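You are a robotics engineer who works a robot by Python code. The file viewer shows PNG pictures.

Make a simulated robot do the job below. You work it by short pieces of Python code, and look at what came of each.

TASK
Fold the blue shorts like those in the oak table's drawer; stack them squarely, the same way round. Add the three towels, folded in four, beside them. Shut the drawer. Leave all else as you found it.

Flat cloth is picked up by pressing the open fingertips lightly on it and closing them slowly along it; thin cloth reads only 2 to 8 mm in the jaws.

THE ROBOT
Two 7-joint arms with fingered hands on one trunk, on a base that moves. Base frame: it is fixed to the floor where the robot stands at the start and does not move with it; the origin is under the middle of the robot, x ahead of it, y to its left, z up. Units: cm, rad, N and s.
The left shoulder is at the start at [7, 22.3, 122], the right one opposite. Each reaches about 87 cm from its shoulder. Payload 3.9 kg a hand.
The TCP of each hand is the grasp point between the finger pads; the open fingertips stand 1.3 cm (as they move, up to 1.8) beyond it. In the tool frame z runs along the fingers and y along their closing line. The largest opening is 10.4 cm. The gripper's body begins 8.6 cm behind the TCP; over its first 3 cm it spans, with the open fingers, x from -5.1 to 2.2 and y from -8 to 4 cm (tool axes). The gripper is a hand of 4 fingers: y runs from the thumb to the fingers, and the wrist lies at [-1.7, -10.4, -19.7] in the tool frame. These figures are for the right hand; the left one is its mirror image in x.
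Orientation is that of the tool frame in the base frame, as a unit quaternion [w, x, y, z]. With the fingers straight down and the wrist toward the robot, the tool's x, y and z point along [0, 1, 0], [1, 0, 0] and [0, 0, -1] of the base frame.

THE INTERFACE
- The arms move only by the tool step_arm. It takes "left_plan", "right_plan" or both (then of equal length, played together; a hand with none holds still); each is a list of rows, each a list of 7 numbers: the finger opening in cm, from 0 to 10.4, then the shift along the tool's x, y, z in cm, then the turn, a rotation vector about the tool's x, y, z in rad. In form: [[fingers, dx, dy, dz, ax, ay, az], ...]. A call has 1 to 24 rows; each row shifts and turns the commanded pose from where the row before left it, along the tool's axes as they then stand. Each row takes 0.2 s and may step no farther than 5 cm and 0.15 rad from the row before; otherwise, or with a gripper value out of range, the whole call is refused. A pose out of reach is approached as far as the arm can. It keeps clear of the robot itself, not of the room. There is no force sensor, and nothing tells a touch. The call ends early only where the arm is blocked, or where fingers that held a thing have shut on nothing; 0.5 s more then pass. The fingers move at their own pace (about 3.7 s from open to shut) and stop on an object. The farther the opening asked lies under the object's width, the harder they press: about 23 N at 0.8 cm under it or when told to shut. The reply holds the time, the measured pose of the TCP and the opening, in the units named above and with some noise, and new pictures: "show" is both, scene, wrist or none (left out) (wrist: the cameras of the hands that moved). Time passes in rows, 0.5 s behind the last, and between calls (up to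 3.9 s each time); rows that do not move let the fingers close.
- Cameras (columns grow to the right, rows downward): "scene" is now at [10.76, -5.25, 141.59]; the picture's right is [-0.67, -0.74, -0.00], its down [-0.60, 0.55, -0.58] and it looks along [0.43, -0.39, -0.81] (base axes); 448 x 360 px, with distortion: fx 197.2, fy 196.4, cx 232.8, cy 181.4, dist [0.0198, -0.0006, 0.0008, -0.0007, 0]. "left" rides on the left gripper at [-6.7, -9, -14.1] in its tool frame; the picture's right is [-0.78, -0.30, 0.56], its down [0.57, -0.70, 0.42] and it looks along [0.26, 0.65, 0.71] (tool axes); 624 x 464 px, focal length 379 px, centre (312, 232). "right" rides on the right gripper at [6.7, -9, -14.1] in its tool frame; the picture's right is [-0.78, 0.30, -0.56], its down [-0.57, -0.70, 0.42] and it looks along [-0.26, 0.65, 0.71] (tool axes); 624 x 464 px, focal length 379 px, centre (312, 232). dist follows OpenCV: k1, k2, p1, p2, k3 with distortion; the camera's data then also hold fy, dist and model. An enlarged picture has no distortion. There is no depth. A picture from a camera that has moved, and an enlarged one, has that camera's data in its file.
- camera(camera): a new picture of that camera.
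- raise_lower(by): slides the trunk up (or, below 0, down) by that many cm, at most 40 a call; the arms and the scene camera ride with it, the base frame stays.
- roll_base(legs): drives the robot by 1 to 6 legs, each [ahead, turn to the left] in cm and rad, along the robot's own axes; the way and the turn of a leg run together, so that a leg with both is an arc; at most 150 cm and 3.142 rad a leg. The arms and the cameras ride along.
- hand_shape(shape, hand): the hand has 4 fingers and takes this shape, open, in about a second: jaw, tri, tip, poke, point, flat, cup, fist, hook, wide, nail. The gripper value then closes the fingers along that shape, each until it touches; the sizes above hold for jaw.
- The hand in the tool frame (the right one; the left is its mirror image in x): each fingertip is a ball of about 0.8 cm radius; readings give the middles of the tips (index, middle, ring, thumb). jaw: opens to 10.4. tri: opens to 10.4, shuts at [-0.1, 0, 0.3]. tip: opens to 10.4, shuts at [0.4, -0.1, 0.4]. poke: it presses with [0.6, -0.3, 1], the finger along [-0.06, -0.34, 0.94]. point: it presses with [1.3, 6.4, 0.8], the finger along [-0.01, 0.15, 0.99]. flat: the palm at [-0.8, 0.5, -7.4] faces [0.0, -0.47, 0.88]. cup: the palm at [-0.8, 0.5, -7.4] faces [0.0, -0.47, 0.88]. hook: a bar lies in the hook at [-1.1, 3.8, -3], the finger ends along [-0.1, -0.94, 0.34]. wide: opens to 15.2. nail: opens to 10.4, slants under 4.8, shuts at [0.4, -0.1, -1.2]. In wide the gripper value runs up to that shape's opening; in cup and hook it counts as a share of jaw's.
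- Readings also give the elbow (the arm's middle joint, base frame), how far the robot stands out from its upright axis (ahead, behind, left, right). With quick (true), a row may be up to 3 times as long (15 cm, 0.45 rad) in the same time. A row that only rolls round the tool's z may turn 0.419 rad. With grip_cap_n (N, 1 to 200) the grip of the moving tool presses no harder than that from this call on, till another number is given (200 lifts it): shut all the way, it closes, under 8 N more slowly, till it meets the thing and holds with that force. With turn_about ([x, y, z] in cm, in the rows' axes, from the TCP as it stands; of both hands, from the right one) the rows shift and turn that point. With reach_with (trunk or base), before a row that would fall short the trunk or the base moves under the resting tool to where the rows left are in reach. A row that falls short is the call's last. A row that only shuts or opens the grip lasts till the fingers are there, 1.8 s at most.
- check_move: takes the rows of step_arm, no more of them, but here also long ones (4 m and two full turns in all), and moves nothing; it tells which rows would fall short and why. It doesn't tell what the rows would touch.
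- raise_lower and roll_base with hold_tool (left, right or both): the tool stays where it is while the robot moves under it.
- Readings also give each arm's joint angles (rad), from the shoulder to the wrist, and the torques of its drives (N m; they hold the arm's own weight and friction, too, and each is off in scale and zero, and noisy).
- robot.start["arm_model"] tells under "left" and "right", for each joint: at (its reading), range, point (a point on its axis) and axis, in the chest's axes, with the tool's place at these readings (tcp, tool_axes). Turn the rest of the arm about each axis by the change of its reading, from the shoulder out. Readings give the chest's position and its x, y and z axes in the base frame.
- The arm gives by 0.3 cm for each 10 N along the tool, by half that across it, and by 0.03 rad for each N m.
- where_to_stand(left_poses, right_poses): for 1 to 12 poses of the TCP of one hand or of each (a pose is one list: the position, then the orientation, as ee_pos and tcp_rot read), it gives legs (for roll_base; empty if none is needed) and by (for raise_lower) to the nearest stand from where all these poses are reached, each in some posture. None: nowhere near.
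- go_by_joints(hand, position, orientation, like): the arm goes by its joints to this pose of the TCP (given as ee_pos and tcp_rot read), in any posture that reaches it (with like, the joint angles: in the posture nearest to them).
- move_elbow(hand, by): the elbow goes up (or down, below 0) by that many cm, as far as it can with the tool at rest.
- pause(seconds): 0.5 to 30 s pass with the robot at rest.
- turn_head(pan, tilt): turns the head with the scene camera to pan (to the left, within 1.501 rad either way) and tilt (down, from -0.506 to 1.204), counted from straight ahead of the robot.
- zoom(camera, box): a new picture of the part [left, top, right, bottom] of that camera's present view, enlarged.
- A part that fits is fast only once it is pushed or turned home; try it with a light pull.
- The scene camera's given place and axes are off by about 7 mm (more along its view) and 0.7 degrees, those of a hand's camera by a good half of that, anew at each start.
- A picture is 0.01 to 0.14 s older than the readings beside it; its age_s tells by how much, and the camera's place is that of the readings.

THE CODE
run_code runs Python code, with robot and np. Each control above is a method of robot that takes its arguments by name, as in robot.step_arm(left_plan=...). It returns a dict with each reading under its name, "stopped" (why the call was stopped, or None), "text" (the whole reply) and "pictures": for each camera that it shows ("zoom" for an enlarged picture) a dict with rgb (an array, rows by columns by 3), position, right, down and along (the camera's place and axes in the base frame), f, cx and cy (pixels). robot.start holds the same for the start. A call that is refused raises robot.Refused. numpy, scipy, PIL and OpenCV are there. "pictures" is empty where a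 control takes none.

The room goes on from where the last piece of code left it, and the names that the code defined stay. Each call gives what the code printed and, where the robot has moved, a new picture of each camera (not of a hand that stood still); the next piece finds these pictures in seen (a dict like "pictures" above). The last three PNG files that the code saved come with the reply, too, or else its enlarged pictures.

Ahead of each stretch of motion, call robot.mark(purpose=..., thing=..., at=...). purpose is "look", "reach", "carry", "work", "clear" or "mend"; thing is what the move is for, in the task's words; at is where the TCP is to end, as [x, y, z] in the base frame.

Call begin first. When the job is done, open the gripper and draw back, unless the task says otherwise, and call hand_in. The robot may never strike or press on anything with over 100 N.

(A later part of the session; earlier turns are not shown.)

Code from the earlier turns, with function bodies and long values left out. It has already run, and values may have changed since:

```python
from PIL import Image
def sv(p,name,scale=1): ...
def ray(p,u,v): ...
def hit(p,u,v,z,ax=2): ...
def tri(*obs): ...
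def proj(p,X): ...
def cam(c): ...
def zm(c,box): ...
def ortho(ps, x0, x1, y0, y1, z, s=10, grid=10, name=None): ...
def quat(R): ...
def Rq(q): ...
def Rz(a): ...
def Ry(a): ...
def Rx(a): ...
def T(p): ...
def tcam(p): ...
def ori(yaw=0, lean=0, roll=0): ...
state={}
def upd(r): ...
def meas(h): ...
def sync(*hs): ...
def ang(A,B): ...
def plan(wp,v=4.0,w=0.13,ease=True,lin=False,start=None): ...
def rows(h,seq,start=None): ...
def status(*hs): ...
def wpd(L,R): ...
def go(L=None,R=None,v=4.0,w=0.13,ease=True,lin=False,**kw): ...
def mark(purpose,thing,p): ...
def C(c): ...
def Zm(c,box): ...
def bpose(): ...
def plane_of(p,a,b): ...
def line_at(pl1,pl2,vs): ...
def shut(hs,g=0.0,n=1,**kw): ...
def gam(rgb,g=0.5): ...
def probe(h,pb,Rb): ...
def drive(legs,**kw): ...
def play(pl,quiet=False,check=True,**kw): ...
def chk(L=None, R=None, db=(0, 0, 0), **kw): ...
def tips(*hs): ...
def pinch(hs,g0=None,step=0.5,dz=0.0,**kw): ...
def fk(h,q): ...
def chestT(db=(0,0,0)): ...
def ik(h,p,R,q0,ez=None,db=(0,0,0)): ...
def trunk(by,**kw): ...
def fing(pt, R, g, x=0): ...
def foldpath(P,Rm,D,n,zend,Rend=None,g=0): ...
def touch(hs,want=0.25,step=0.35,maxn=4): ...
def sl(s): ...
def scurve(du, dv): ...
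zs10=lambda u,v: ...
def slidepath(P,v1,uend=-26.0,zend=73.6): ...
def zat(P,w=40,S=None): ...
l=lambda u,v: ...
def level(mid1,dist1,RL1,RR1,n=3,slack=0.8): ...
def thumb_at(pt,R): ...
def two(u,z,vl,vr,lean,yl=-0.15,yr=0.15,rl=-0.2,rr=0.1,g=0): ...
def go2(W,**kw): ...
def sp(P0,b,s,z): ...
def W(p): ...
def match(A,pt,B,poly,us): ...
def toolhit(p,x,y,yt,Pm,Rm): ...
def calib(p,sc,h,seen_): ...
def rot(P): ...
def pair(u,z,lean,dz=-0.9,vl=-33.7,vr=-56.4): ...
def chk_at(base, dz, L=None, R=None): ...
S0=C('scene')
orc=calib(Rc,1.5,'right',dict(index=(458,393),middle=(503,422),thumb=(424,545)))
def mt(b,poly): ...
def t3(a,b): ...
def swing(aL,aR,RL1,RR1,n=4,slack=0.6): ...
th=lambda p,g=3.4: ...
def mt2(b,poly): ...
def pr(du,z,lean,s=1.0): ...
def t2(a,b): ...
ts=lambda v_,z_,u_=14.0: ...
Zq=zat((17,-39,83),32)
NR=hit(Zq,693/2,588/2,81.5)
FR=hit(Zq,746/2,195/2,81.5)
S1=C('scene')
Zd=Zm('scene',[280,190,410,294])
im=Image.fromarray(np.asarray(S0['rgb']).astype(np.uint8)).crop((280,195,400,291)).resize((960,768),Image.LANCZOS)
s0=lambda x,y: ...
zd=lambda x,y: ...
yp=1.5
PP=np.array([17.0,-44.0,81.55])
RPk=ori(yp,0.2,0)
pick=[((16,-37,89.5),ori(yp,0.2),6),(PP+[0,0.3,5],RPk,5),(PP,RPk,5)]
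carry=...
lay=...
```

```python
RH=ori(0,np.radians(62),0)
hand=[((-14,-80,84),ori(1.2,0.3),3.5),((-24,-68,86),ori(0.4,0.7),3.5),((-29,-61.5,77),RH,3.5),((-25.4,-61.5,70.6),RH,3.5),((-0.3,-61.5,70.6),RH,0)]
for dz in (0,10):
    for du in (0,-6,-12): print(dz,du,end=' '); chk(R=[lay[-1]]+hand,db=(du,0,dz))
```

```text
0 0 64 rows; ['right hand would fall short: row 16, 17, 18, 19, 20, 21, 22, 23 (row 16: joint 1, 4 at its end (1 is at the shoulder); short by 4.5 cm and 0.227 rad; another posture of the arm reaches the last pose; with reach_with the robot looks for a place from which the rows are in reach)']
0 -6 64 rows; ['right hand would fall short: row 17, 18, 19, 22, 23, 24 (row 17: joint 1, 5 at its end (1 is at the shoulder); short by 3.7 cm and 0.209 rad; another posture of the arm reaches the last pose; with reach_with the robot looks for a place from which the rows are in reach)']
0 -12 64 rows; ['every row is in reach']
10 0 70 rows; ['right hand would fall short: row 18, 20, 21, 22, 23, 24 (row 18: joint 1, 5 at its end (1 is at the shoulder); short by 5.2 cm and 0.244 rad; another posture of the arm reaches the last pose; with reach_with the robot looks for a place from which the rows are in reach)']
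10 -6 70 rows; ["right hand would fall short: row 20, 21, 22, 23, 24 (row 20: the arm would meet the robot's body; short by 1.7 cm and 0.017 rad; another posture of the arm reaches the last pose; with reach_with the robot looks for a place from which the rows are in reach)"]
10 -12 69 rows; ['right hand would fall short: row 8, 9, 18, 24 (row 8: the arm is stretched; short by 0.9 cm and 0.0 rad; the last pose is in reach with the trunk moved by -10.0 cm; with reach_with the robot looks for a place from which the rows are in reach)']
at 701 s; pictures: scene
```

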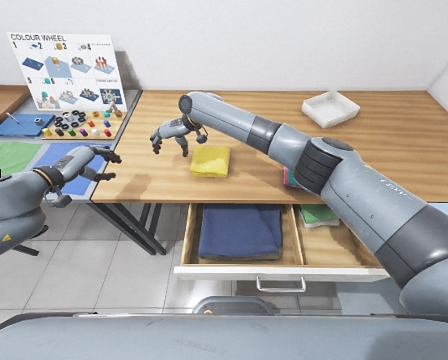

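```python
for dz in (0,10):
    q=np.array(state['right_joint angles']); c,Rcx=chestT((0,0,dz))
    for w in pick[-1:]+carry+lay:
        q,e,el=ik('right',w[0],w[1],q,db=(0,0,dz)); P_,R__,pts=fk('right',q)
        print(dz,np.round(w[0],0),'err %.2f'%e,q.round(2),'elbow',el.round(0),'j6',(c+Rcx@pts[5]).round(0),'j7',(c+Rcx@pts[6]).round(0))
print([k for k in state if 'elbow' in k],[state[k] for k in state if 'elbow' in k])
```

```text
0 [ 17. -44.  82.] err 0.00 [ 1.    0.42 -0.99  1.06  1.77 -0.92 -1.05] elbow [-12. -75. 108.] j6 [ 18. -58.  99.] j7 [ 18. -54.  95.]
0 [ 16 -44  97] err 0.00 [ 0.98  0.65 -0.79  1.43  1.92 -0.95 -0.92] elbow [-13. -81. 110.] j6 [ 16. -62. 110.] j7 [ 17. -57. 108.]
0 [  5 -58  98] err 0.00 [ 0.54  1.11 -0.51  1.92  2.16 -0.99 -1.03] elbow [-25. -94. 110.] j6 [  6. -77. 110.] j7 [  6. -72. 108.]
0 [ -8 -71  94] err 0.00 [-0.24  1.23  0.12  2.1   2.32 -1.22 -1.33] elbow [-41. -98. 111.] j6 [ -7. -90. 106.] j7 [ -7. -85. 104.]
0 [-12 -75  86] err 0.00 [-0.38  1.16  0.08  1.99  2.27 -1.28 -1.57] elbow [-44. -97. 109.] j6 [-11. -94.  98.] j7 [-11. -89.  96.]
0 [-12 -75  78] err 0.00 [-0.27  1.03 -0.11  1.81  2.15 -1.3  -1.69] elbow [-43. -95. 105.] j6 [-11. -94.  90.] j7 [-11. -89.  88.]
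0 [-12. -78.  75.] err 0.00 [-0.25  1.03 -0.14  1.73  2.09 -1.3  -1.73] elbow [-42. -95. 105.] j6 [-11. -96.  89.] j7 [-11. -91.  86.]
0 [-12. -81.  72.] err 0.00 [-0.22  1.05 -0.2   1.69  1.96 -1.25 -1.73] elbow [-41. -95. 105.] j6 [-11. -97.  88.] j7 [-11. -92.  85.]
0 [-12. -83.  68.] err 0.00 [-0.19  1.05 -0.28  1.67  1.8  -1.17 -1.69] elbow [-41. -95. 105.] j6 [-11. -96.  87.] j7 [-11. -92.  83.]
10 [ 17. -44.  82.] err 0.32 [ 1.02  0.03 -0.63  0.36  1.6  -1.   -1.52] elbow [-13. -65. 117.] j6 [ 17. -58.  99.] j7 [ 18. -54.  95.]
10 [ 16 -44  97] err 0.00 [ 0.76  0.37 -0.54  1.24  1.62 -1.09 -1.1 ] elbow [-16. -76. 112.] j6 [ 16. -62. 110.] j7 [ 17. -57. 108.]
10 [  5 -58  98] err 0.00 [ 0.3   0.7  -0.3   1.78  1.78 -1.22 -1.12] elbow [-28. -88. 109.] j6 [  6. -77. 110.] j7 [  6. -72. 108.]
10 [ -8 -71  94] err 0.00 [-0.21  0.83  0.04  1.96  1.96 -1.41 -1.4 ] elbow [-42. -92. 111.] j6 [ -7. -90. 106.] j7 [ -7. -85. 104.]
10 [-12 -75  86] err 0.00 [-0.28  0.79  0.01  1.77  1.93 -1.46 -1.65] elbow [-44. -91. 110.] j6 [-11. -94.  98.] j7 [-11. -89.  96.]
10 [-12 -75  78] err 0.00 [-0.17  0.69 -0.1   1.49  1.85 -1.46 -1.84] elbow [-41. -88. 108.] j6 [-11. -94.  90.] j7 [-11. -89.  88.]
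10 [-12. -78.  75.] err 0.00 [-0.13  0.7  -0.12  1.38  1.8  -1.45 -1.9 ] elbow [-40. -89. 108.] j6 [-11. -96.  89.] j7 [-11. -91.  86.]
10 [-12. -81.  72.] err 0.00 [-0.1   0.72 -0.17  1.32  1.69 -1.38 -1.92] elbow [-39. -89. 108.] j6 [-11. -97.  88.] j7 [-11. -92.  85.]
10 [-12. -83.  68.] err 0.00 [-0.07  0.7  -0.23  1.27  1.56 -1.27 -1.91] elbow [-38. -88. 107.] j6 [-11. -96.  87.] j7 [-11. -92.  83.]
['left_elbow', 'right_elbow'] [[16.09, 21.31, 115.4], [33.11, -52.5, 111.61]]
at 701 s; pictures: none, as the robot has not moved
```

```python
mark('reach','yellow towel',PP)
go(R=[((16,-37,89.3),ori(yp,0.2),6),(PP+[0,0.2,5],RPk,5),(PP+[0,0,0.5],RPk,5)],v=3.0); tips('right')
Zq=zat((17,-42,83),32); sv(Zq,'zq.png',2); Zd=Zm('scene',[340,180,448,266]); sv(Zd,'zd.png',2)
```

```text
right at [ 17.04 -44.01  82.08] err [ 0.04 -0.01  0.03] aerr 0.003 gap 5.02 q [ 1.01  0.43 -0.99  1.08  1.77 -0.93 -1.03] tq [19.56  3.34  7.36  4.2  -0.08  0.54  0.07]
right tips z [82.24 82.37 82.57 81.08] tool [[0.95, 3.23, 0.5], [-1.14, 3.38, 0.39], [-3.18, 3.28, 0.16], [0.07, -3.37, 0.34]]
at 703 s; pictures: scene, right, zq.png, zd.png
```

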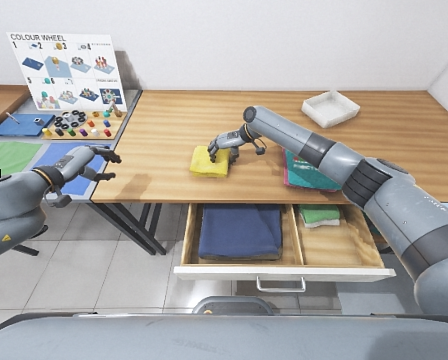

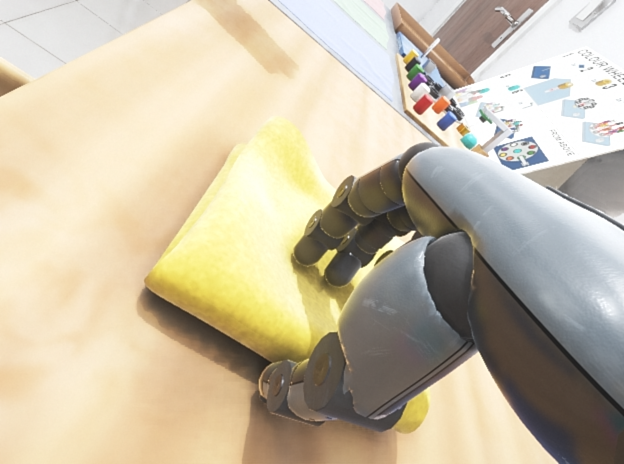

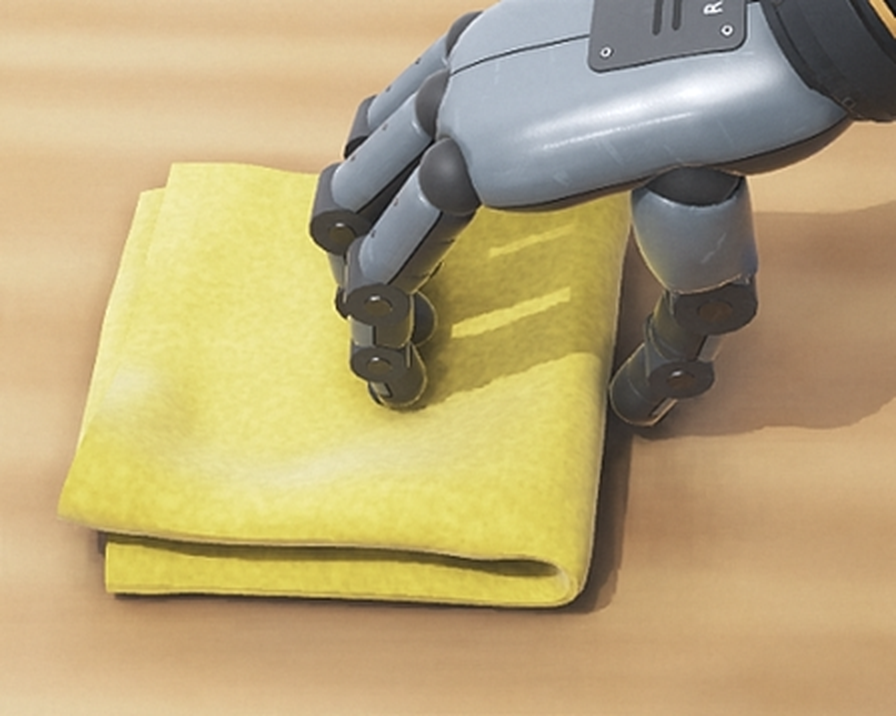

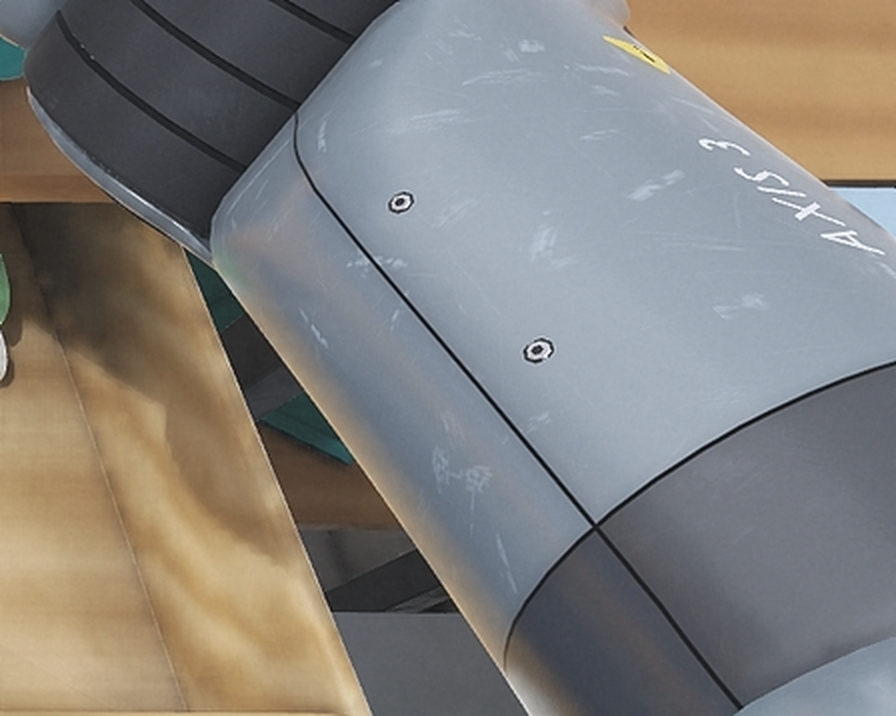

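```python
play({'right':[(PP+[0,0,0.05],RPk,5)]})
pinch('right',grip_cap_n=9); shut('right',n=1); tips('right')
Zq=zat((17,-42,83),32); sv(Zq,'zq.png',2)
```

```text
right at [ 17.05 -44.03  81.75] err [ 0.05 -0.03  0.15] aerr 0.001 gap 5.02 q [ 1.    0.42 -0.99  1.07  1.77 -0.93 -1.04] tq [19.32  2.14  7.11  3.45 -0.09  0.36 -0.05]
right at [ 17.03 -44.01  81.78] err [ 0.03 -0.01  0.18] aerr 0.001 gap 2.19 q [ 1.    0.42 -0.98  1.07  1.77 -0.93 -1.04] tq [17.74  3.75  5.78  2.83 -0.45  0.2   0.08]
right at [ 17.05 -44.02  81.83] err [ 0.05 -0.02  0.23] aerr 0.001 gap 1.89 q [ 1.    0.42 -0.98  1.07  1.77 -0.93 -1.04] tq [17.21  3.39  5.93  2.5  -0.4   0.16 -0.03]
right tips z [81.83 81.96 82.01 81.51] tool [[0.76, 1.65, 0.34], [-1.07, 1.69, 0.21], [-3.1, 1.24, 0.07], [0.08, -1.13, 0.1]]
at 707 s; pictures: scene, right, zq.png
```

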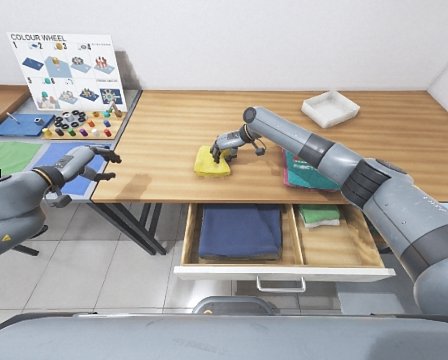

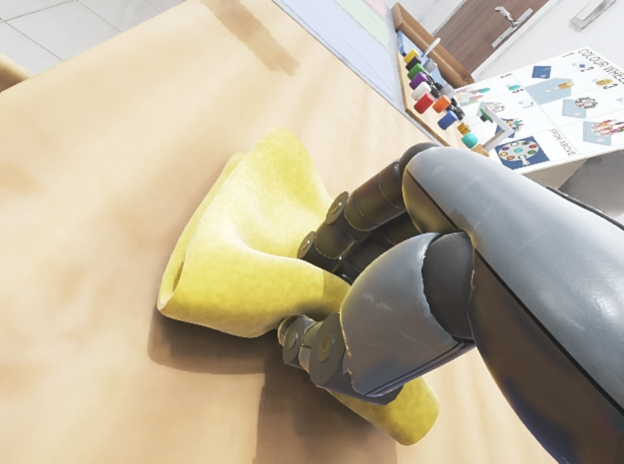

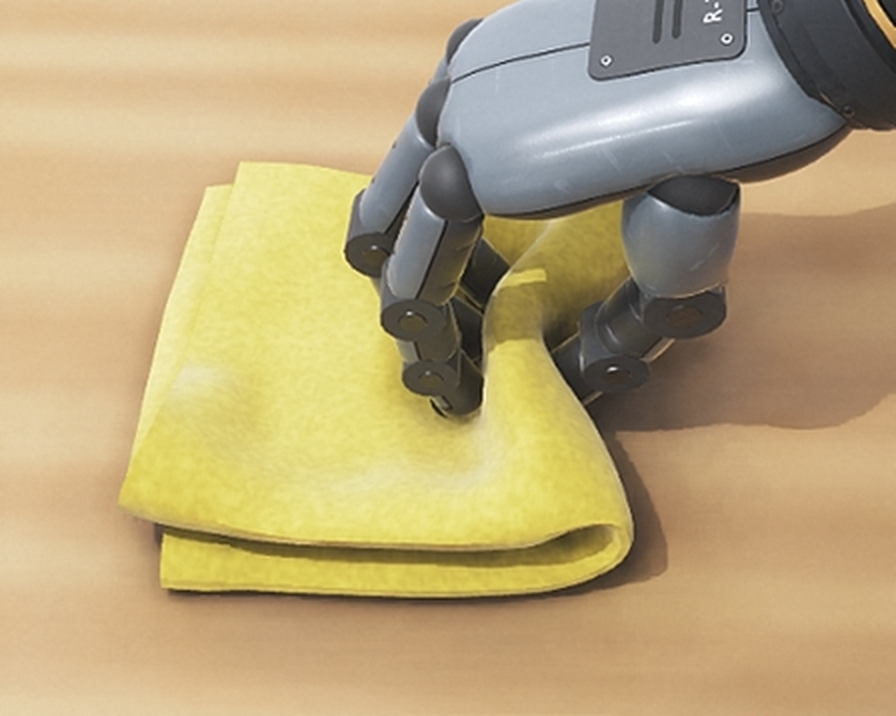

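```python
carry=[((17,-43.5,86),ori(yp,0.28),0),((15.5,-44,93),ori(yp,0.42),0),((6,-53,96.5),ori(1.52,0.48),0),((-6,-68,95),ori(1.55,0.48),0),((-11.7,-76,88),ori(1.55,0.48),0),((-12,-77,82),ori(1.55,0.48),0)]
mark('carry','yellow towel',(-12,-83.2,68.5))
go(R=carry,v=3.5)
Zd=Zm('scene',[280,185,410,289]); sv(Zd,'zd.png',2)
```

```text
right at [-11.95 -77.06  81.95] err [ 0.05 -0.06 -0.05] aerr 0.004 gap 1.86 q [-0.31  1.23 -0.08  1.87  2.33 -1.24 -1.72] tq [ 6.39  9.83  8.03  3.07  0.66 -0.01  0.12]
at 711 s; pictures: scene, right, zd.png
```

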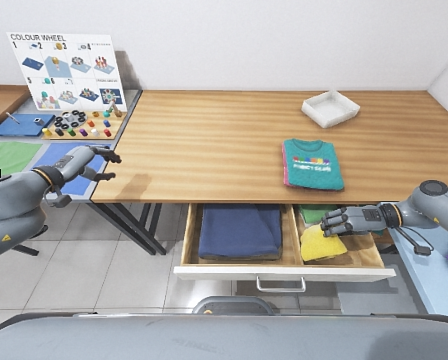

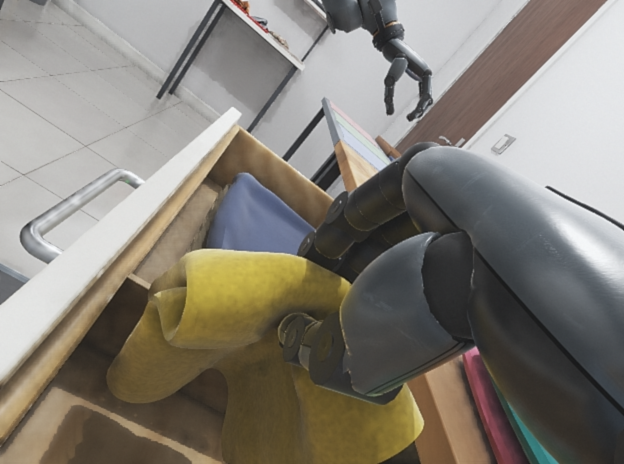

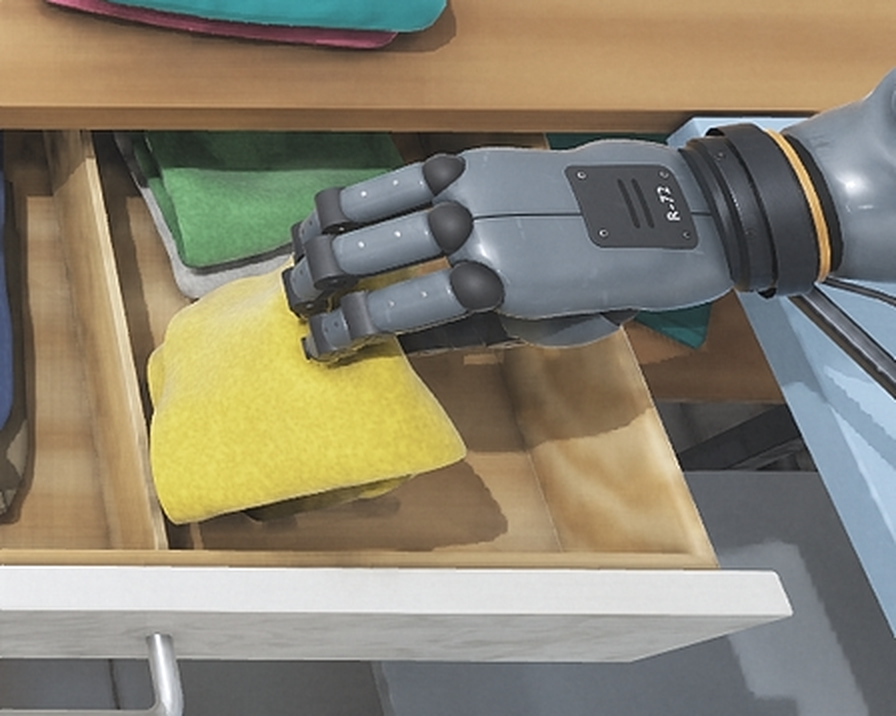

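```python
Zd=Zm('scene',[290,210,365,270]); sv(Zd,'zd.png',2); Rc=C('right'); Zr=Zm('right',[60,215,395,464]); sv(Zr,'zr.png',1.5)
print(np.round(Rc['position'],1))
```

```text
[-18.9 -91.3  90.2]
at 711 s; pictures: zd.png, zr.png
```

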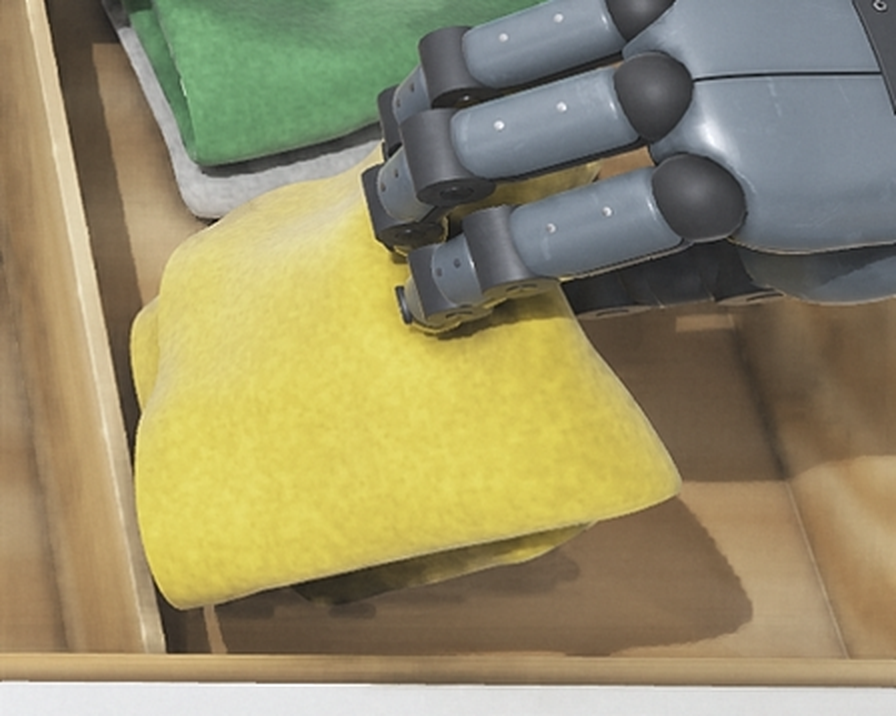

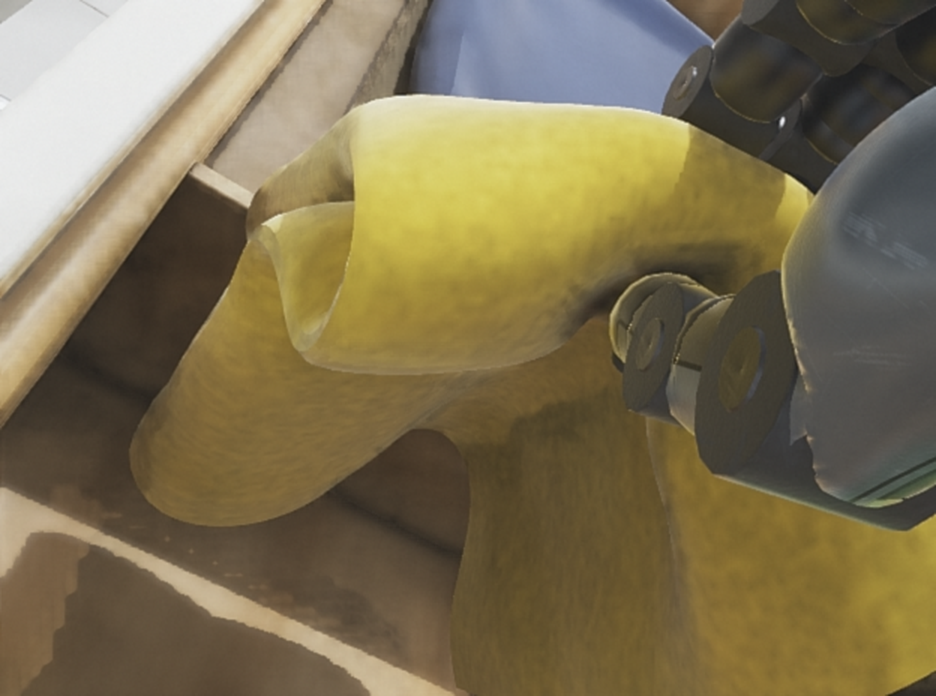

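```python
oz=np.array([0,0.]); ozr=orc*448/335*624/448*0+np.array([7.65,-3.23])*624/335
def t2(a,b): return tri((Zd,*(np.array(a)/2+oz)),(Zr,*(np.array(b)/1.5+ozr)))
for n,a,b_ in [('top half near end',(178,608),(250,215)),('crease near',(680,490),(350,200)),('lower near end',(325,602),(135,460)),('lower near end2',(325,602),(170,515)),('divider/front',(163,652),(196,168))]:
    X,e=t2(a,b_); print(n,X.round(1),e)
for z in (70,71,72): print(z,[hit(Zr,*(np.array(b_)/1.5+ozr),z).round(1)[:2].tolist() for b_ in [(135,460),(220,525),(420,430),(468,500),(455,690)]],[hit(Zd,*(np.array(a)/2),z).round(1)[:2].tolist() for a in [(133,335),(165,270),(220,218)]])
```

```text
top half near end [-17.4 -70.8  73.3] [0.2, 0.2]
crease near [-17.  -80.3  82.1] [0.36, 0.36]
lower near end [-16.6 -75.8  70.8] [0.18, 0.18]
lower near end2 [-15.9 -76.1  70.1] [0.33, 0.33]
divider/front [-18.8 -70.3  73.2] [0.44, 0.44]
70 [[-16.7, -75.2], [-14.6, -75.7], [-10.9, -70.8], [-9.1, -72.0], [-8.5, -76.7]] [[-8.6, -72.3], [-6.6, -73.6], [-4.9, -75.7]]
71 [[-16.8, -76.0], [-14.8, -76.5], [-11.3, -71.8], [-9.6, -73.0], [-9.0, -77.4]] [[-8.9, -71.9], [-6.9, -73.3], [-5.3, -75.3]]
72 [[-17.0, -76.8], [-15.0, -77.2], [-11.7, -72.8], [-10.1, -74.0], [-9.5, -78.2]] [[-9.3, -71.6], [-7.3, -72.9], [-5.7, -74.9]]
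at 711 s; pictures: none, as the robot has not moved
```

```python
lay=[((-11.9,-78.3,80.3),ori(1.55,0.5),0),((-11.9,-77.8,78.4),ori(1.55,0.53),0),((-11.9,-79.6,76.3),ori(1.55,0.47),0),((-11.9,-82.3,73.6),ori(1.55,0.34),0),((-11.9,-83.8,71.2),ori(1.55,0.2),0),((-11.9,-84.0,69.6),ori(1.55,0.12),0)]
go(R=lay,v=1.6)
Zd=Zm('scene',[290,190,420,294]); sv(Zd,'zd.png',2); Zw=Zm('scene',[348,190,448,270]); sv(Zw,'zw.png',1.5)
```

```text
right at [-11.81 -84.09  69.55] err [ 0.09 -0.09 -0.05] aerr 0.005 gap 1.78 q [-0.16  1.16 -0.35  1.68  1.92 -1.11 -1.72] tq [ 6.05 10.6   7.83  3.56  0.28  0.03  0.  ]
at 714 s; pictures: scene, right, zd.png, zw.png
```

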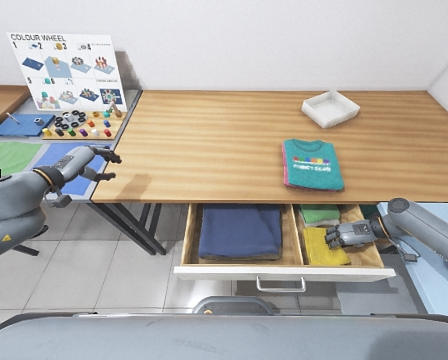

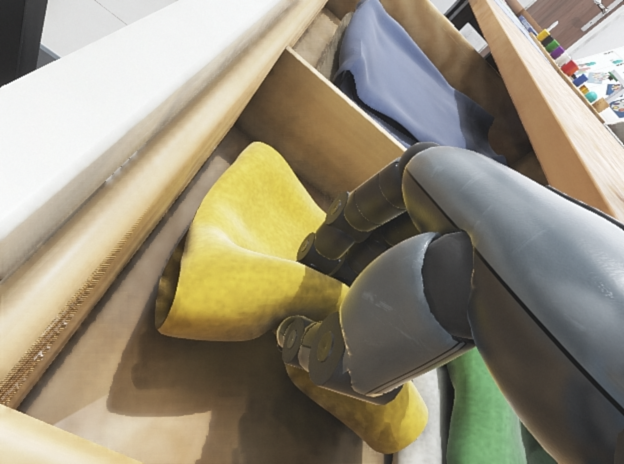

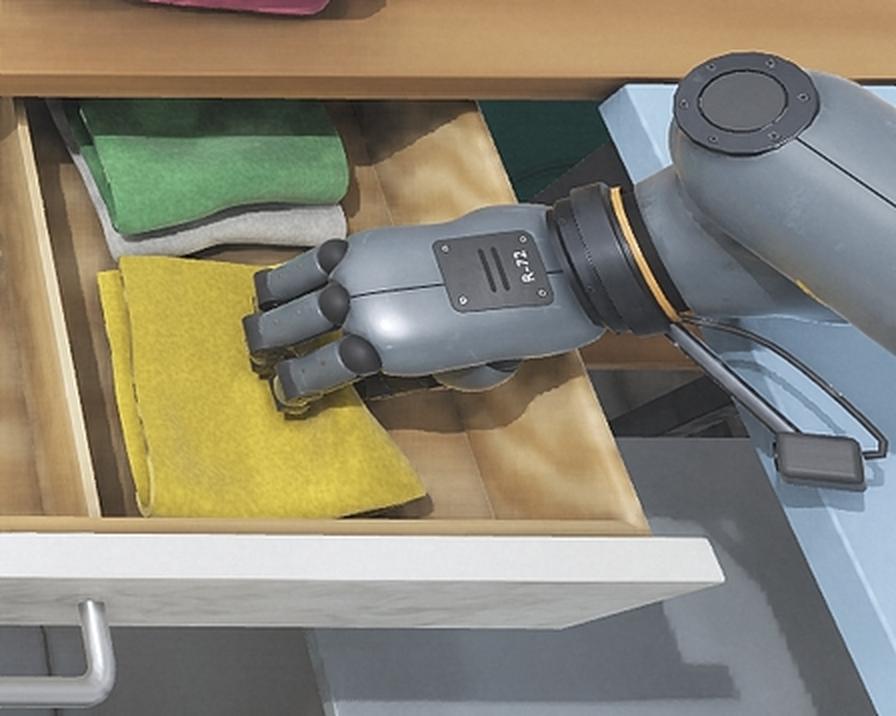

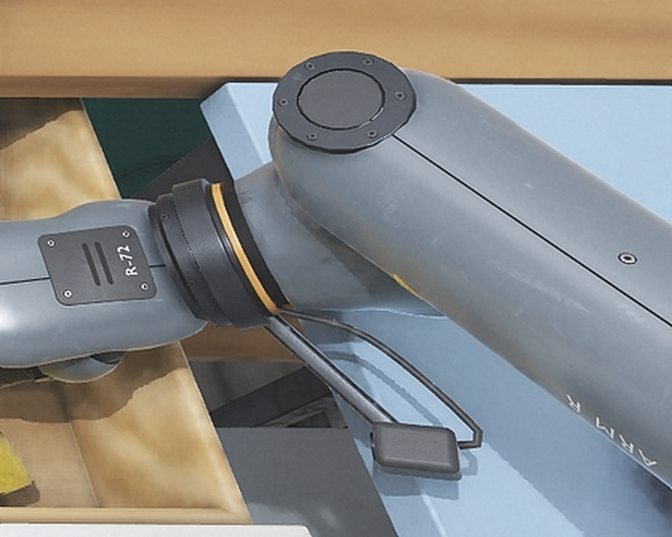

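```python
Rr=ori(1.55,0.04); pe=np.array([-11.9,-83.9,68.9])
mark('clear','yellow towel',pe+[0,0,12])
play({'right':[(pe,Rr,0),(pe,Rr,4.6)]+[(pe+d,Rr,4.6) for d in ([0,0,0.8],[0,0.2,2.4],[0,0.5,5],[0,1.0,8.5],[0,1.5,12])]})
Zd=Zm('scene',[285,195,385,275]); sv(Zd,'zd.png',2)
```

```text
right at [-11.77 -82.46  80.83] err [ 0.13 -0.06 -0.07] aerr 0.007 gap 4.54 q [-0.36  1.47 -0.1   2.05  2.03 -1.02 -1.48] tq [6.39 9.18 7.84 1.66 0.1  0.05 0.01]
at 716 s; pictures: scene, right, zd.png
```

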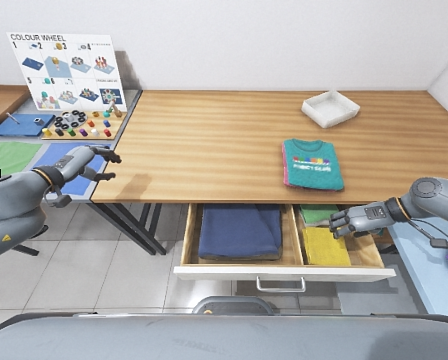

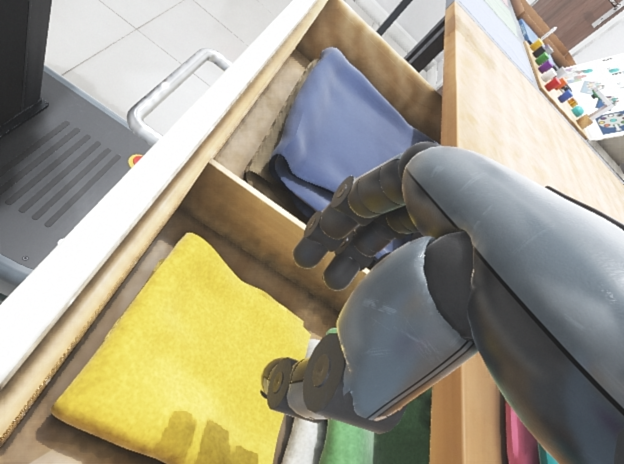

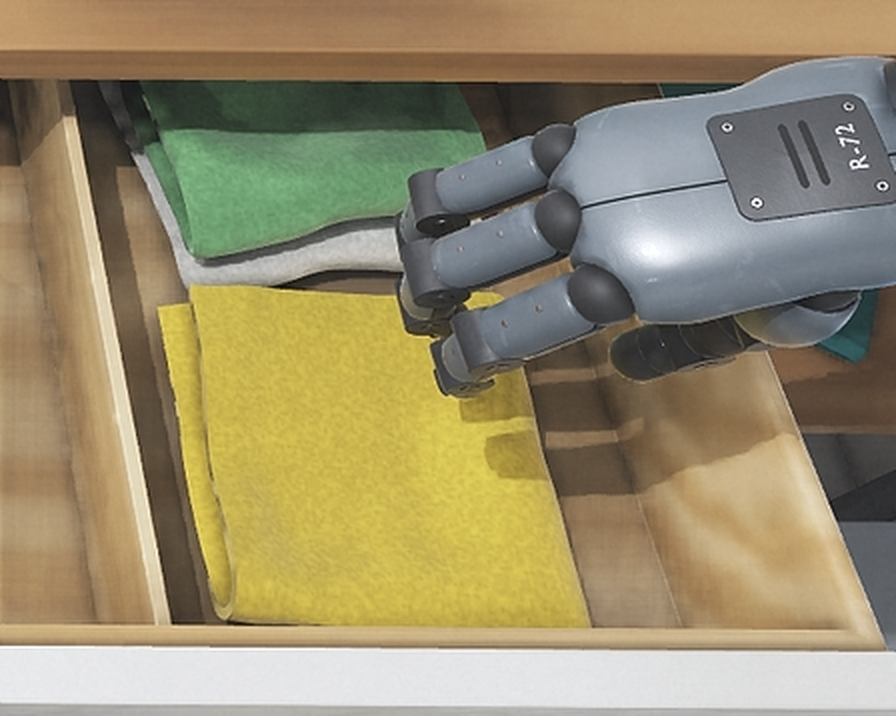

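```python
Zs=Zm('scene',[170,190,310,302]); sv(Zs,'zs.png',2); Rc=C('right'); Zr=Zm('right',[110,20,450,273]); sv(Zr,'zr.png',1.5)
Zh=Zm('scene',[245,255,315,311]); sv(Zh,'zh.png',2)
```

```text
at 716 s; pictures: zs.png, zr.png, zh.png
```

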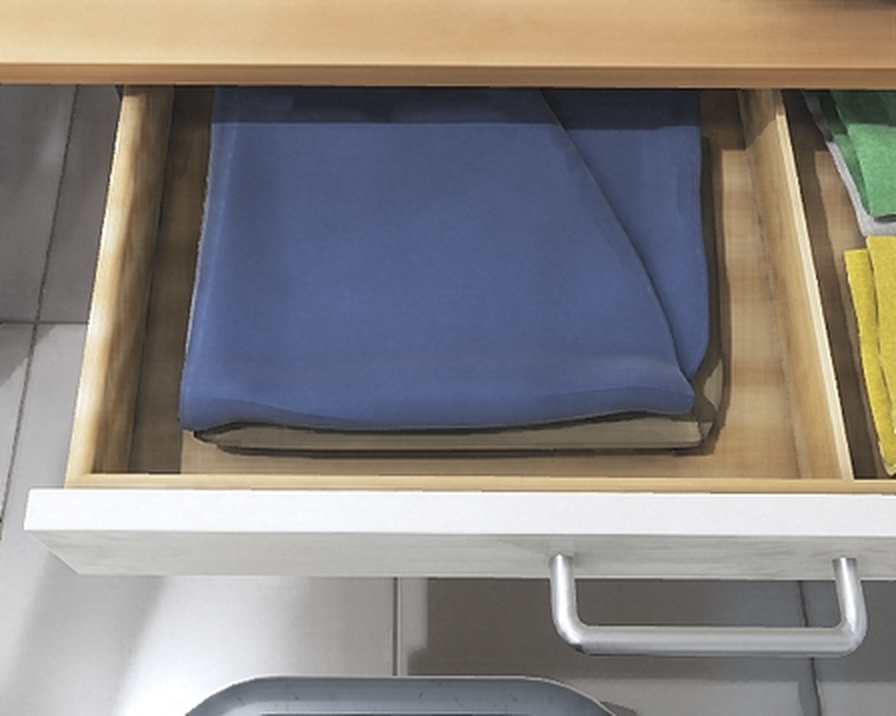

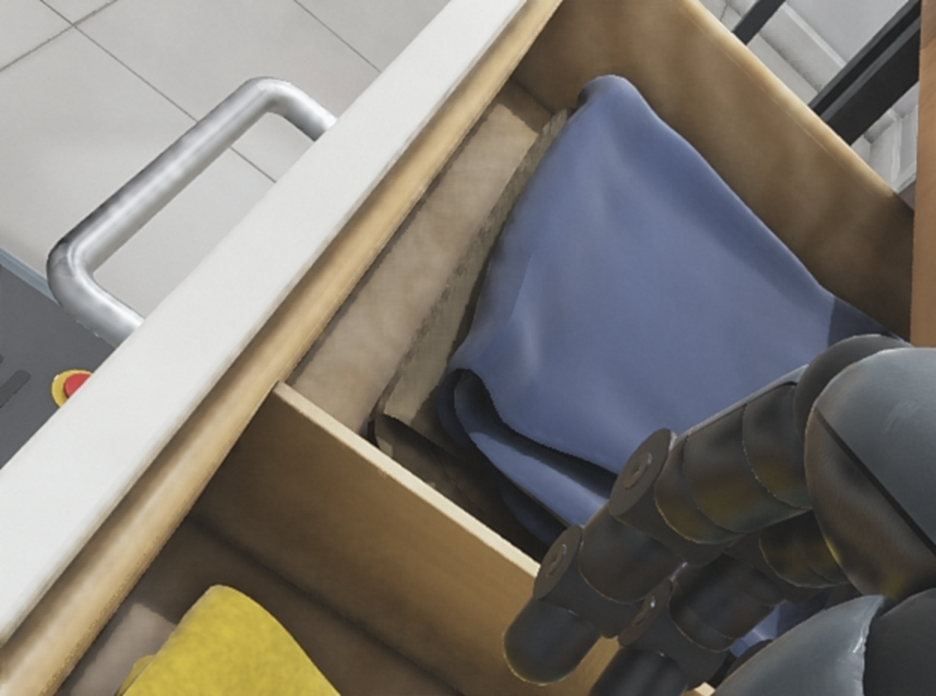

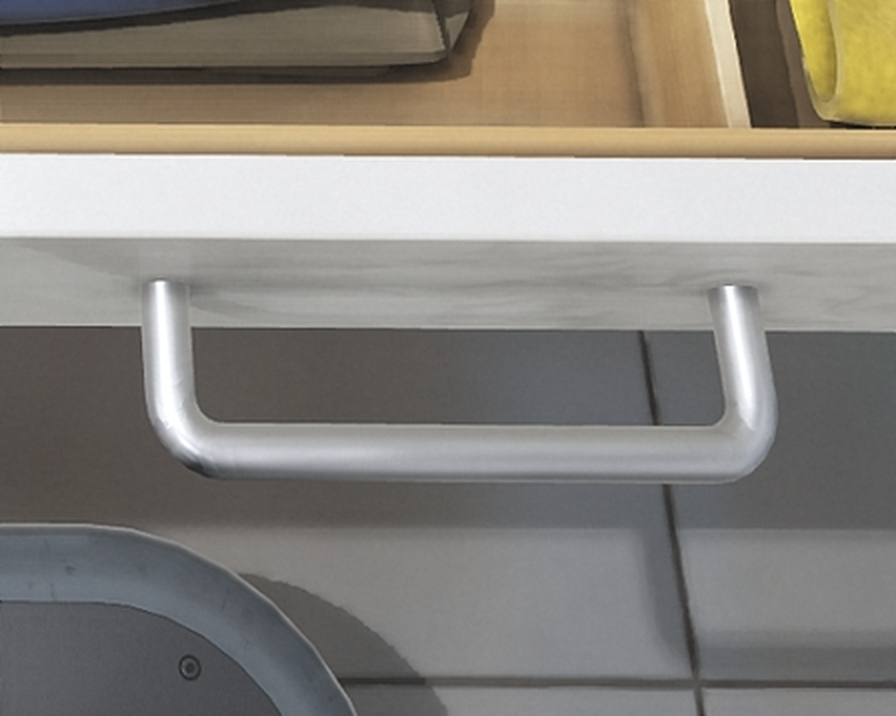

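```python
print('bar',hit(Zh,165/2,450/2,70.7).round(1),hit(Zh,750/2,455/2,70.7).round(1),'face',hit(Zh,450/2,240/2,77).round(1))
print('tri',tri((Zh,178/2,440/2),(Zr,268/1.5+7.65*624/340,92/1.5-3.23*624/340)),tri((Zh,742/2,445/2),(Zr,68/1.5+7.65*624/340,265/1.5-3.23*624/340)))
for du in (0,-8,-12,-15):
  for lean in (0.5,0.8,np.radians(62)):
    Rh=ori(0,lean,0); zt=Rh[:,2]
    Hh=np.array([-25.4,-61.5,70.6])
    way=[((-19+du*0.7,-76,83),ori(1.0,0.15),3.5),(Hh-zt*5+[0,-3,5],ori(0.3,lean*0.8),3.5),(Hh-zt*4,Rh,3.5),(Hh,Rh,3.5),(Hh+[25,0,0],Rh,0)]
    print(du,round(lean,2),end=' '); chk(R=way,db=(du,0,0))
```

```text
bar [-25.1 -55.6  70.7] [-25.2 -69.6  70.7] face [-21.7 -61.7  77. ]
tri (array([-25.35, -55.97,  71.26]), [0.36, 0.36]) (array([-25.39, -69.3 ,  71.49]), [0.29, 0.29])
0 0.5 22 rows; ['right hand would fall short: row 7, 8, 9, 10, 11, 12, 13, 14, 15, 16, 17, 18, 19, 20, 21, 22 (row 7: joint 4, 5 at its end (1 is at the shoulder); short by 1.0 cm and 0.035 rad; another posture of the arm reaches the last pose; with reach_with the robot looks for a place from which the rows are in reach)']
0 0.8 22 rows; ['right hand would fall short: row 7, 8, 9, 10, 11, 12, 13, 14, 15, 16, 17, 18, 19, 20, 21, 22 (row 7: joint 3, 4, 5 at its end (1 is at the shoulder); short by 1.7 cm and 0.087 rad; another posture of the arm reaches the last pose; with reach_with the robot looks for a place from which the rows are in reach)']
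0 1.08 24 rows; ['right hand would fall short: row 7, 8, 9, 10, 11, 12, 13, 14, 15, 16, 17, 18, 19, 20, 21, 22, 23, 24 (row 7: joint 3, 5 at its end (1 is at the shoulder); short by 1.2 cm and 0.07 rad; another posture of the arm reaches the last pose; with reach_with the robot looks for a place from which the rows are in reach)']
-8 0.5 22 rows; ['right hand would fall short: row 7, 8, 9 (row 7: joint 1, 4 at its end (1 is at the shoulder); short by 2.1 cm and 0.122 rad; another posture of the arm reaches the last pose; with reach_with the robot looks for a place from which the rows are in reach)']
-8 0.8 22 rows; ['right hand would fall short: row 7, 8, 9, 10 (row 7: joint 1, 4 at its end (1 is at the shoulder); short by 2.1 cm and 0.122 rad; another posture of the arm reaches the last pose; with reach_with the robot looks for a place from which the rows are in reach)']
-8 1.08 24 rows; ["right hand would fall short: row 19, 20, 21, 22, 23, 24 (row 19: the arm would meet the robot's body; short by 3.2 cm and 0.0 rad; another posture of the arm reaches the last pose; with reach_with the robot looks for a place from which the rows are in reach)"]
-12 0.5 22 rows; ["right hand would fall short: row 13, 14 (row 13: the arm would meet the robot's body; short by 0.9 cm and 0.035 rad; another posture of the arm reaches the last pose; with reach_with the robot looks for a place from which the rows are in reach)"]
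-12 0.8 22 rows; ['every row is in reach']
-12 1.08 24 rows; ["right hand would fall short: row 15 (row 15: the arm would meet the robot's body; short by 2.1 cm and 0.105 rad; another posture of the arm reaches the last pose; with reach_with the robot looks for a place from which the rows are in reach)"]
-15 0.5 22 rows; ["right hand would fall short: row 13 (row 13: the arm would meet the robot's body; short by 0.9 cm and 0.035 rad; another posture of the arm reaches the last pose; with reach_with the robot looks for a place from which the rows are in reach)"]
-15 0.8 22 rows; ['every row is in reach']
-15 1.08 24 rows; ['every row is in reach']
at 716 s; pictures: scene
```

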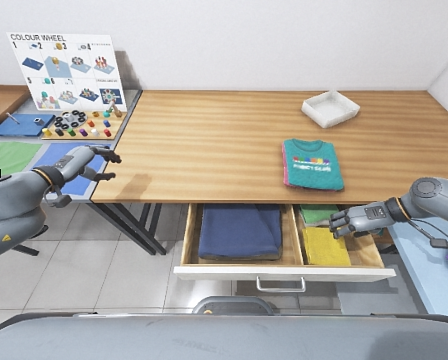

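```python
mark('reach','drawer',(-25.4,-61.5,70.6))
drive([[-16,0]]); status()
Zh=zat((-25,-62,71),40); sv(Zh,'zh.png',2)
```

```text
base [-62.14 -47.29  -0.  ] stopped None []
left at [-11.75 -12.    93.91] err [0. 0. 0.] aerr 0.000 gap 2.75 q [-0.6   1.37  0.02  2.02 -0.11  0.07  1.47] tq [ 5.35  8.32  8.15  3.03 -0.08  0.37  0.05]
right at [-27.75 -82.46  80.84] err [0. 0. 0.] aerr 0.000 gap 4.54 q [-0.36  1.48 -0.1   2.05  2.02 -1.02 -1.47] tq [6.32 9.08 8.07 1.79 0.01 0.18 0.01]
at 718 s; pictures: scene, right, left, zh.png
```

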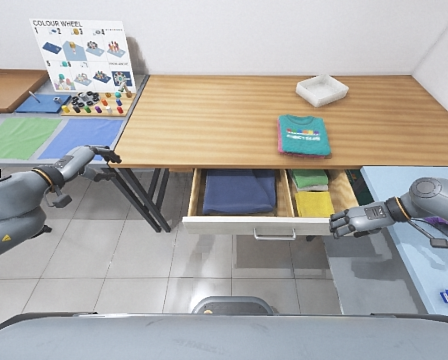

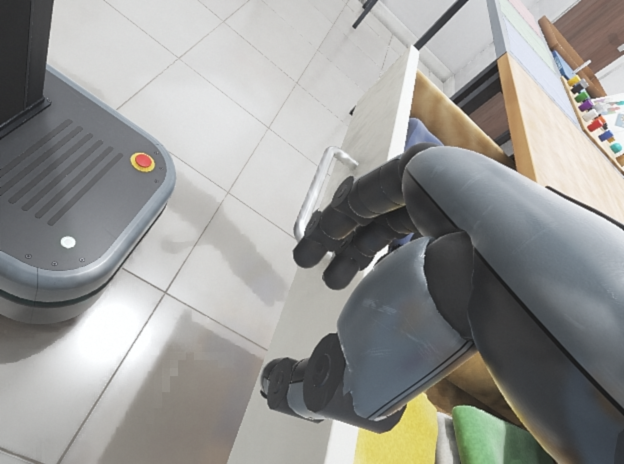

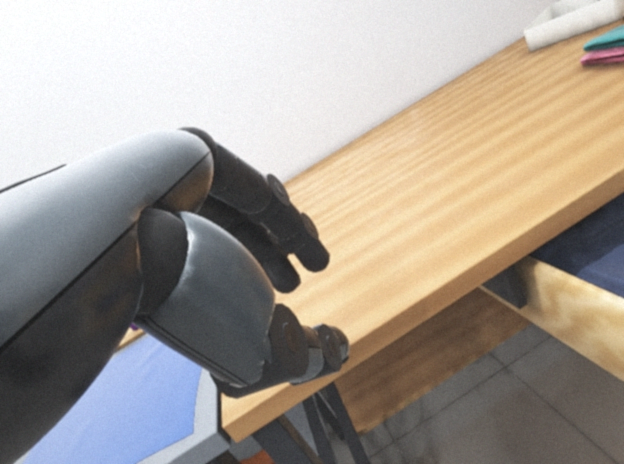

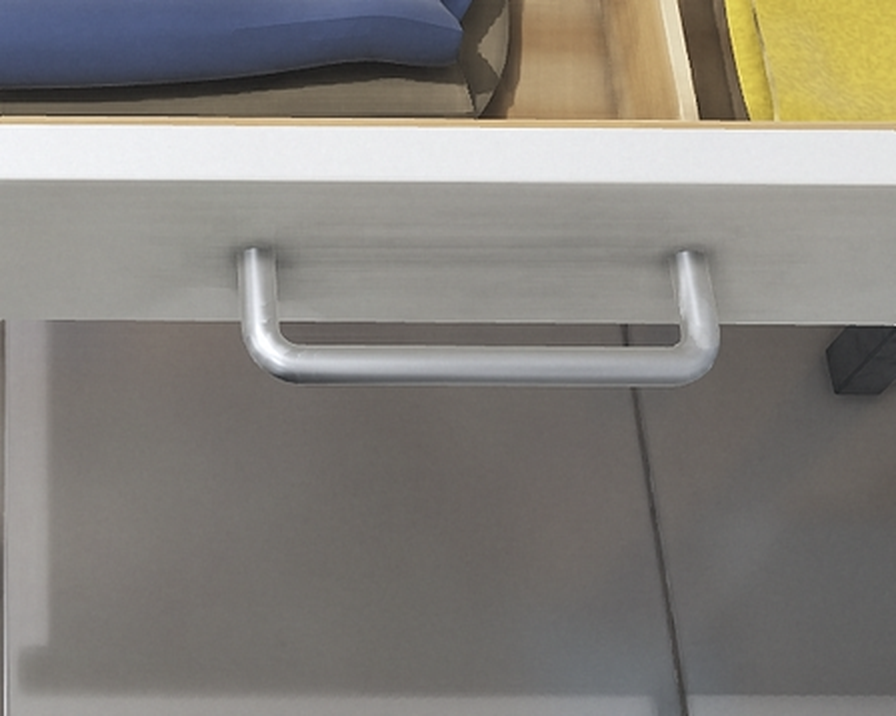

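```python
print('bar',hit(Zh,258/2,362/2,70.7).round(1),hit(Zh,700/2,364/2,70.7).round(1),'face',hit(Zh,450/2,182/2,77).round(1))
Hh=np.array([-25.3,-61.5,70.6]); zt=RH[:,2]
way=[((-29.5,-76,80.5),ori(1.0,0.25),3.5),(Hh-zt*6+[0,-3,3.0],ori(0.3,0.85),3.5),(Hh-zt*4,RH,3.5),(Hh,RH,3.5)]
chk(R=way+[(Hh+[25.5,0,0],RH,0)])
go(R=way[:3],quiet=True)
Zh=zat((-25,-62,71),30); sv(Zh,'zh.png',2)
```

```text
bar [-25.  -55.7  70.7] [-25.  -69.8  70.7] face [-21.6 -61.2  77. ]
23 rows; ["right hand would fall short: row 15 (row 15: the arm would meet the robot's body; short by 0.8 cm and 0.052 rad; another posture of the arm reaches the last pose; with reach_with the robot looks for a place from which the rows are in reach)"]
16 rows; right hand would fall short: row 16 (row 16: the arm would meet the robot's body; short by 1.0 cm and 0.07 rad; another posture of the arm reaches the last pose; with reach_with the robot looks for a place from which the rows are in reach)
right fingertips at the last pose, as now bent (base frame): [[17.9, -44.1, 75.0], [17.3, -46.2, 75.0], [16.4, -48.1, 75.2], [14.7, -44.3, 69.5]]
Traceback (most recent call last):
  File "code301", line 5, in <module>
    go(R=way[:3],quiet=True)
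    ~~^^^^^^^^^^^^^^^^^^^^^^
  File "code7", line 75, in go
    def go(L=None,R=None,v=4.0,w=0.13,ease=True,lin=False,**kw): return play(plan(wpd(L,R),v,w,ease,lin),**kw)
                                                                        ~~~~^^^^^^^^^^^^^^^^^^^^^^^^^^^^^^^^^^
  File "code19", line 7, in play
    if 'fall short' in t: print(N,'rows;',t); raise RuntimeError('not in reach; nothing moved')
                                              ^^^^^^^^^^^^^^^^^^^^^^^^^^^^^^^^^^^^^^^^^^^^^^^^^
RuntimeError: not in reach; nothing moved
at 718 s; pictures: scene
```

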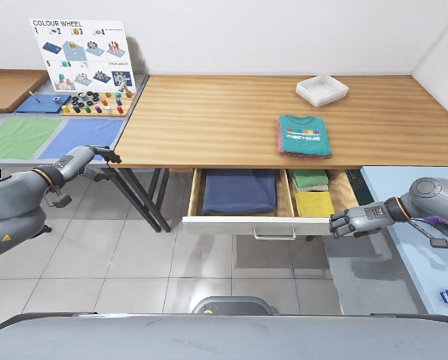

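```python
for yw,ln,vv in [(0,0.95,-61.5),(0.1,1.0,-62),(0,0.85,-61.8),(0.12,0.92,-62)]:
    Rh=ori(yw,ln,0); zt=Rh[:,2]; Hh=np.array([-25.2,vv,70.6])
    way=[((-29.5,-76,80.5),ori(1.0,0.25),3.5),(Hh-zt*6+[0,-3,2.5],ori(0.35,0.75),3.5),(Hh-zt*3.5,Rh,3.5),(Hh,Rh,3.5)]
    print(yw,ln,vv); chk(R=way); chk(R=way+[(Hh+[25.5,0,0],Rh,0)])
```

```text
0 0.95 -61.5
16 rows; ["right hand would fall short: row 15 (row 15: the arm would meet the robot's body; short by 2.1 cm and 0.07 rad; another posture of the arm reaches the last pose; with reach_with the robot looks for a place from which the rows are in reach)"]
23 rows; ["right hand would fall short: row 15 (row 15: the arm would meet the robot's body; short by 1.0 cm and 0.052 rad; another posture of the arm reaches the last pose; with reach_with the robot looks for a place from which the rows are in reach)"]
0.1 1.0 -62
16 rows; ['every row is in reach']
22 rows; ['every row is in reach']
0 0.85 -61.8
16 rows; ["right hand would fall short: row 15 (row 15: the arm would meet the robot's body; short by 1.4 cm and 0.035 rad; another posture of the arm reaches the last pose; with reach_with the robot looks for a place from which the rows are in reach)"]
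22 rows; ["right hand would fall short: row 14 (row 14: the arm would meet the robot's body; short by 2.0 cm and 0.122 rad; another posture of the arm reaches the last pose; with reach_with the robot looks for a place from which the rows are in reach)"]
0.12 0.92 -62
15 rows; ['every row is in reach']
22 rows; ['every row is in reach']
at 718 s; pictures: scene
```

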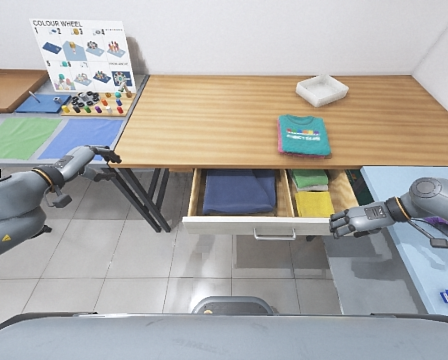

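```python
Rh=ori(0.11,1.0,0); zt=Rh[:,2]; Hh=np.array([-25.2,-62,70.6])
way=[((-29.5,-76,80.5),ori(1.0,0.25),3.5),(Hh-zt*6+[0,-3,2.5],ori(0.35,0.75),3.5),(Hh-zt*3.5,Rh,3.5),(Hh,Rh,3.5)]
go(R=way); tips('right')
Zh=zat((-25,-62,71),30); sv(Zh,'zh.png',2)
```

```text
right at [-25.21 -61.93  70.59] err [-0.01  0.07 -0.01] aerr 0.003 gap 3.4 q [-0.73 -0.02 -0.08  1.65  2.75 -0.73 -2.82] tq [-1.83 -1.5  -0.52  6.71  0.8  -0.84  0.09]
right tips z [72.5  72.6  72.6  68.23] tool [[0.94, 2.52, 0.39], [-1.09, 2.65, 0.42], [-3.23, 2.42, 0.06], [0.01, -2.59, 0.34]]
at 723 s; pictures: scene, right, zh.png
```

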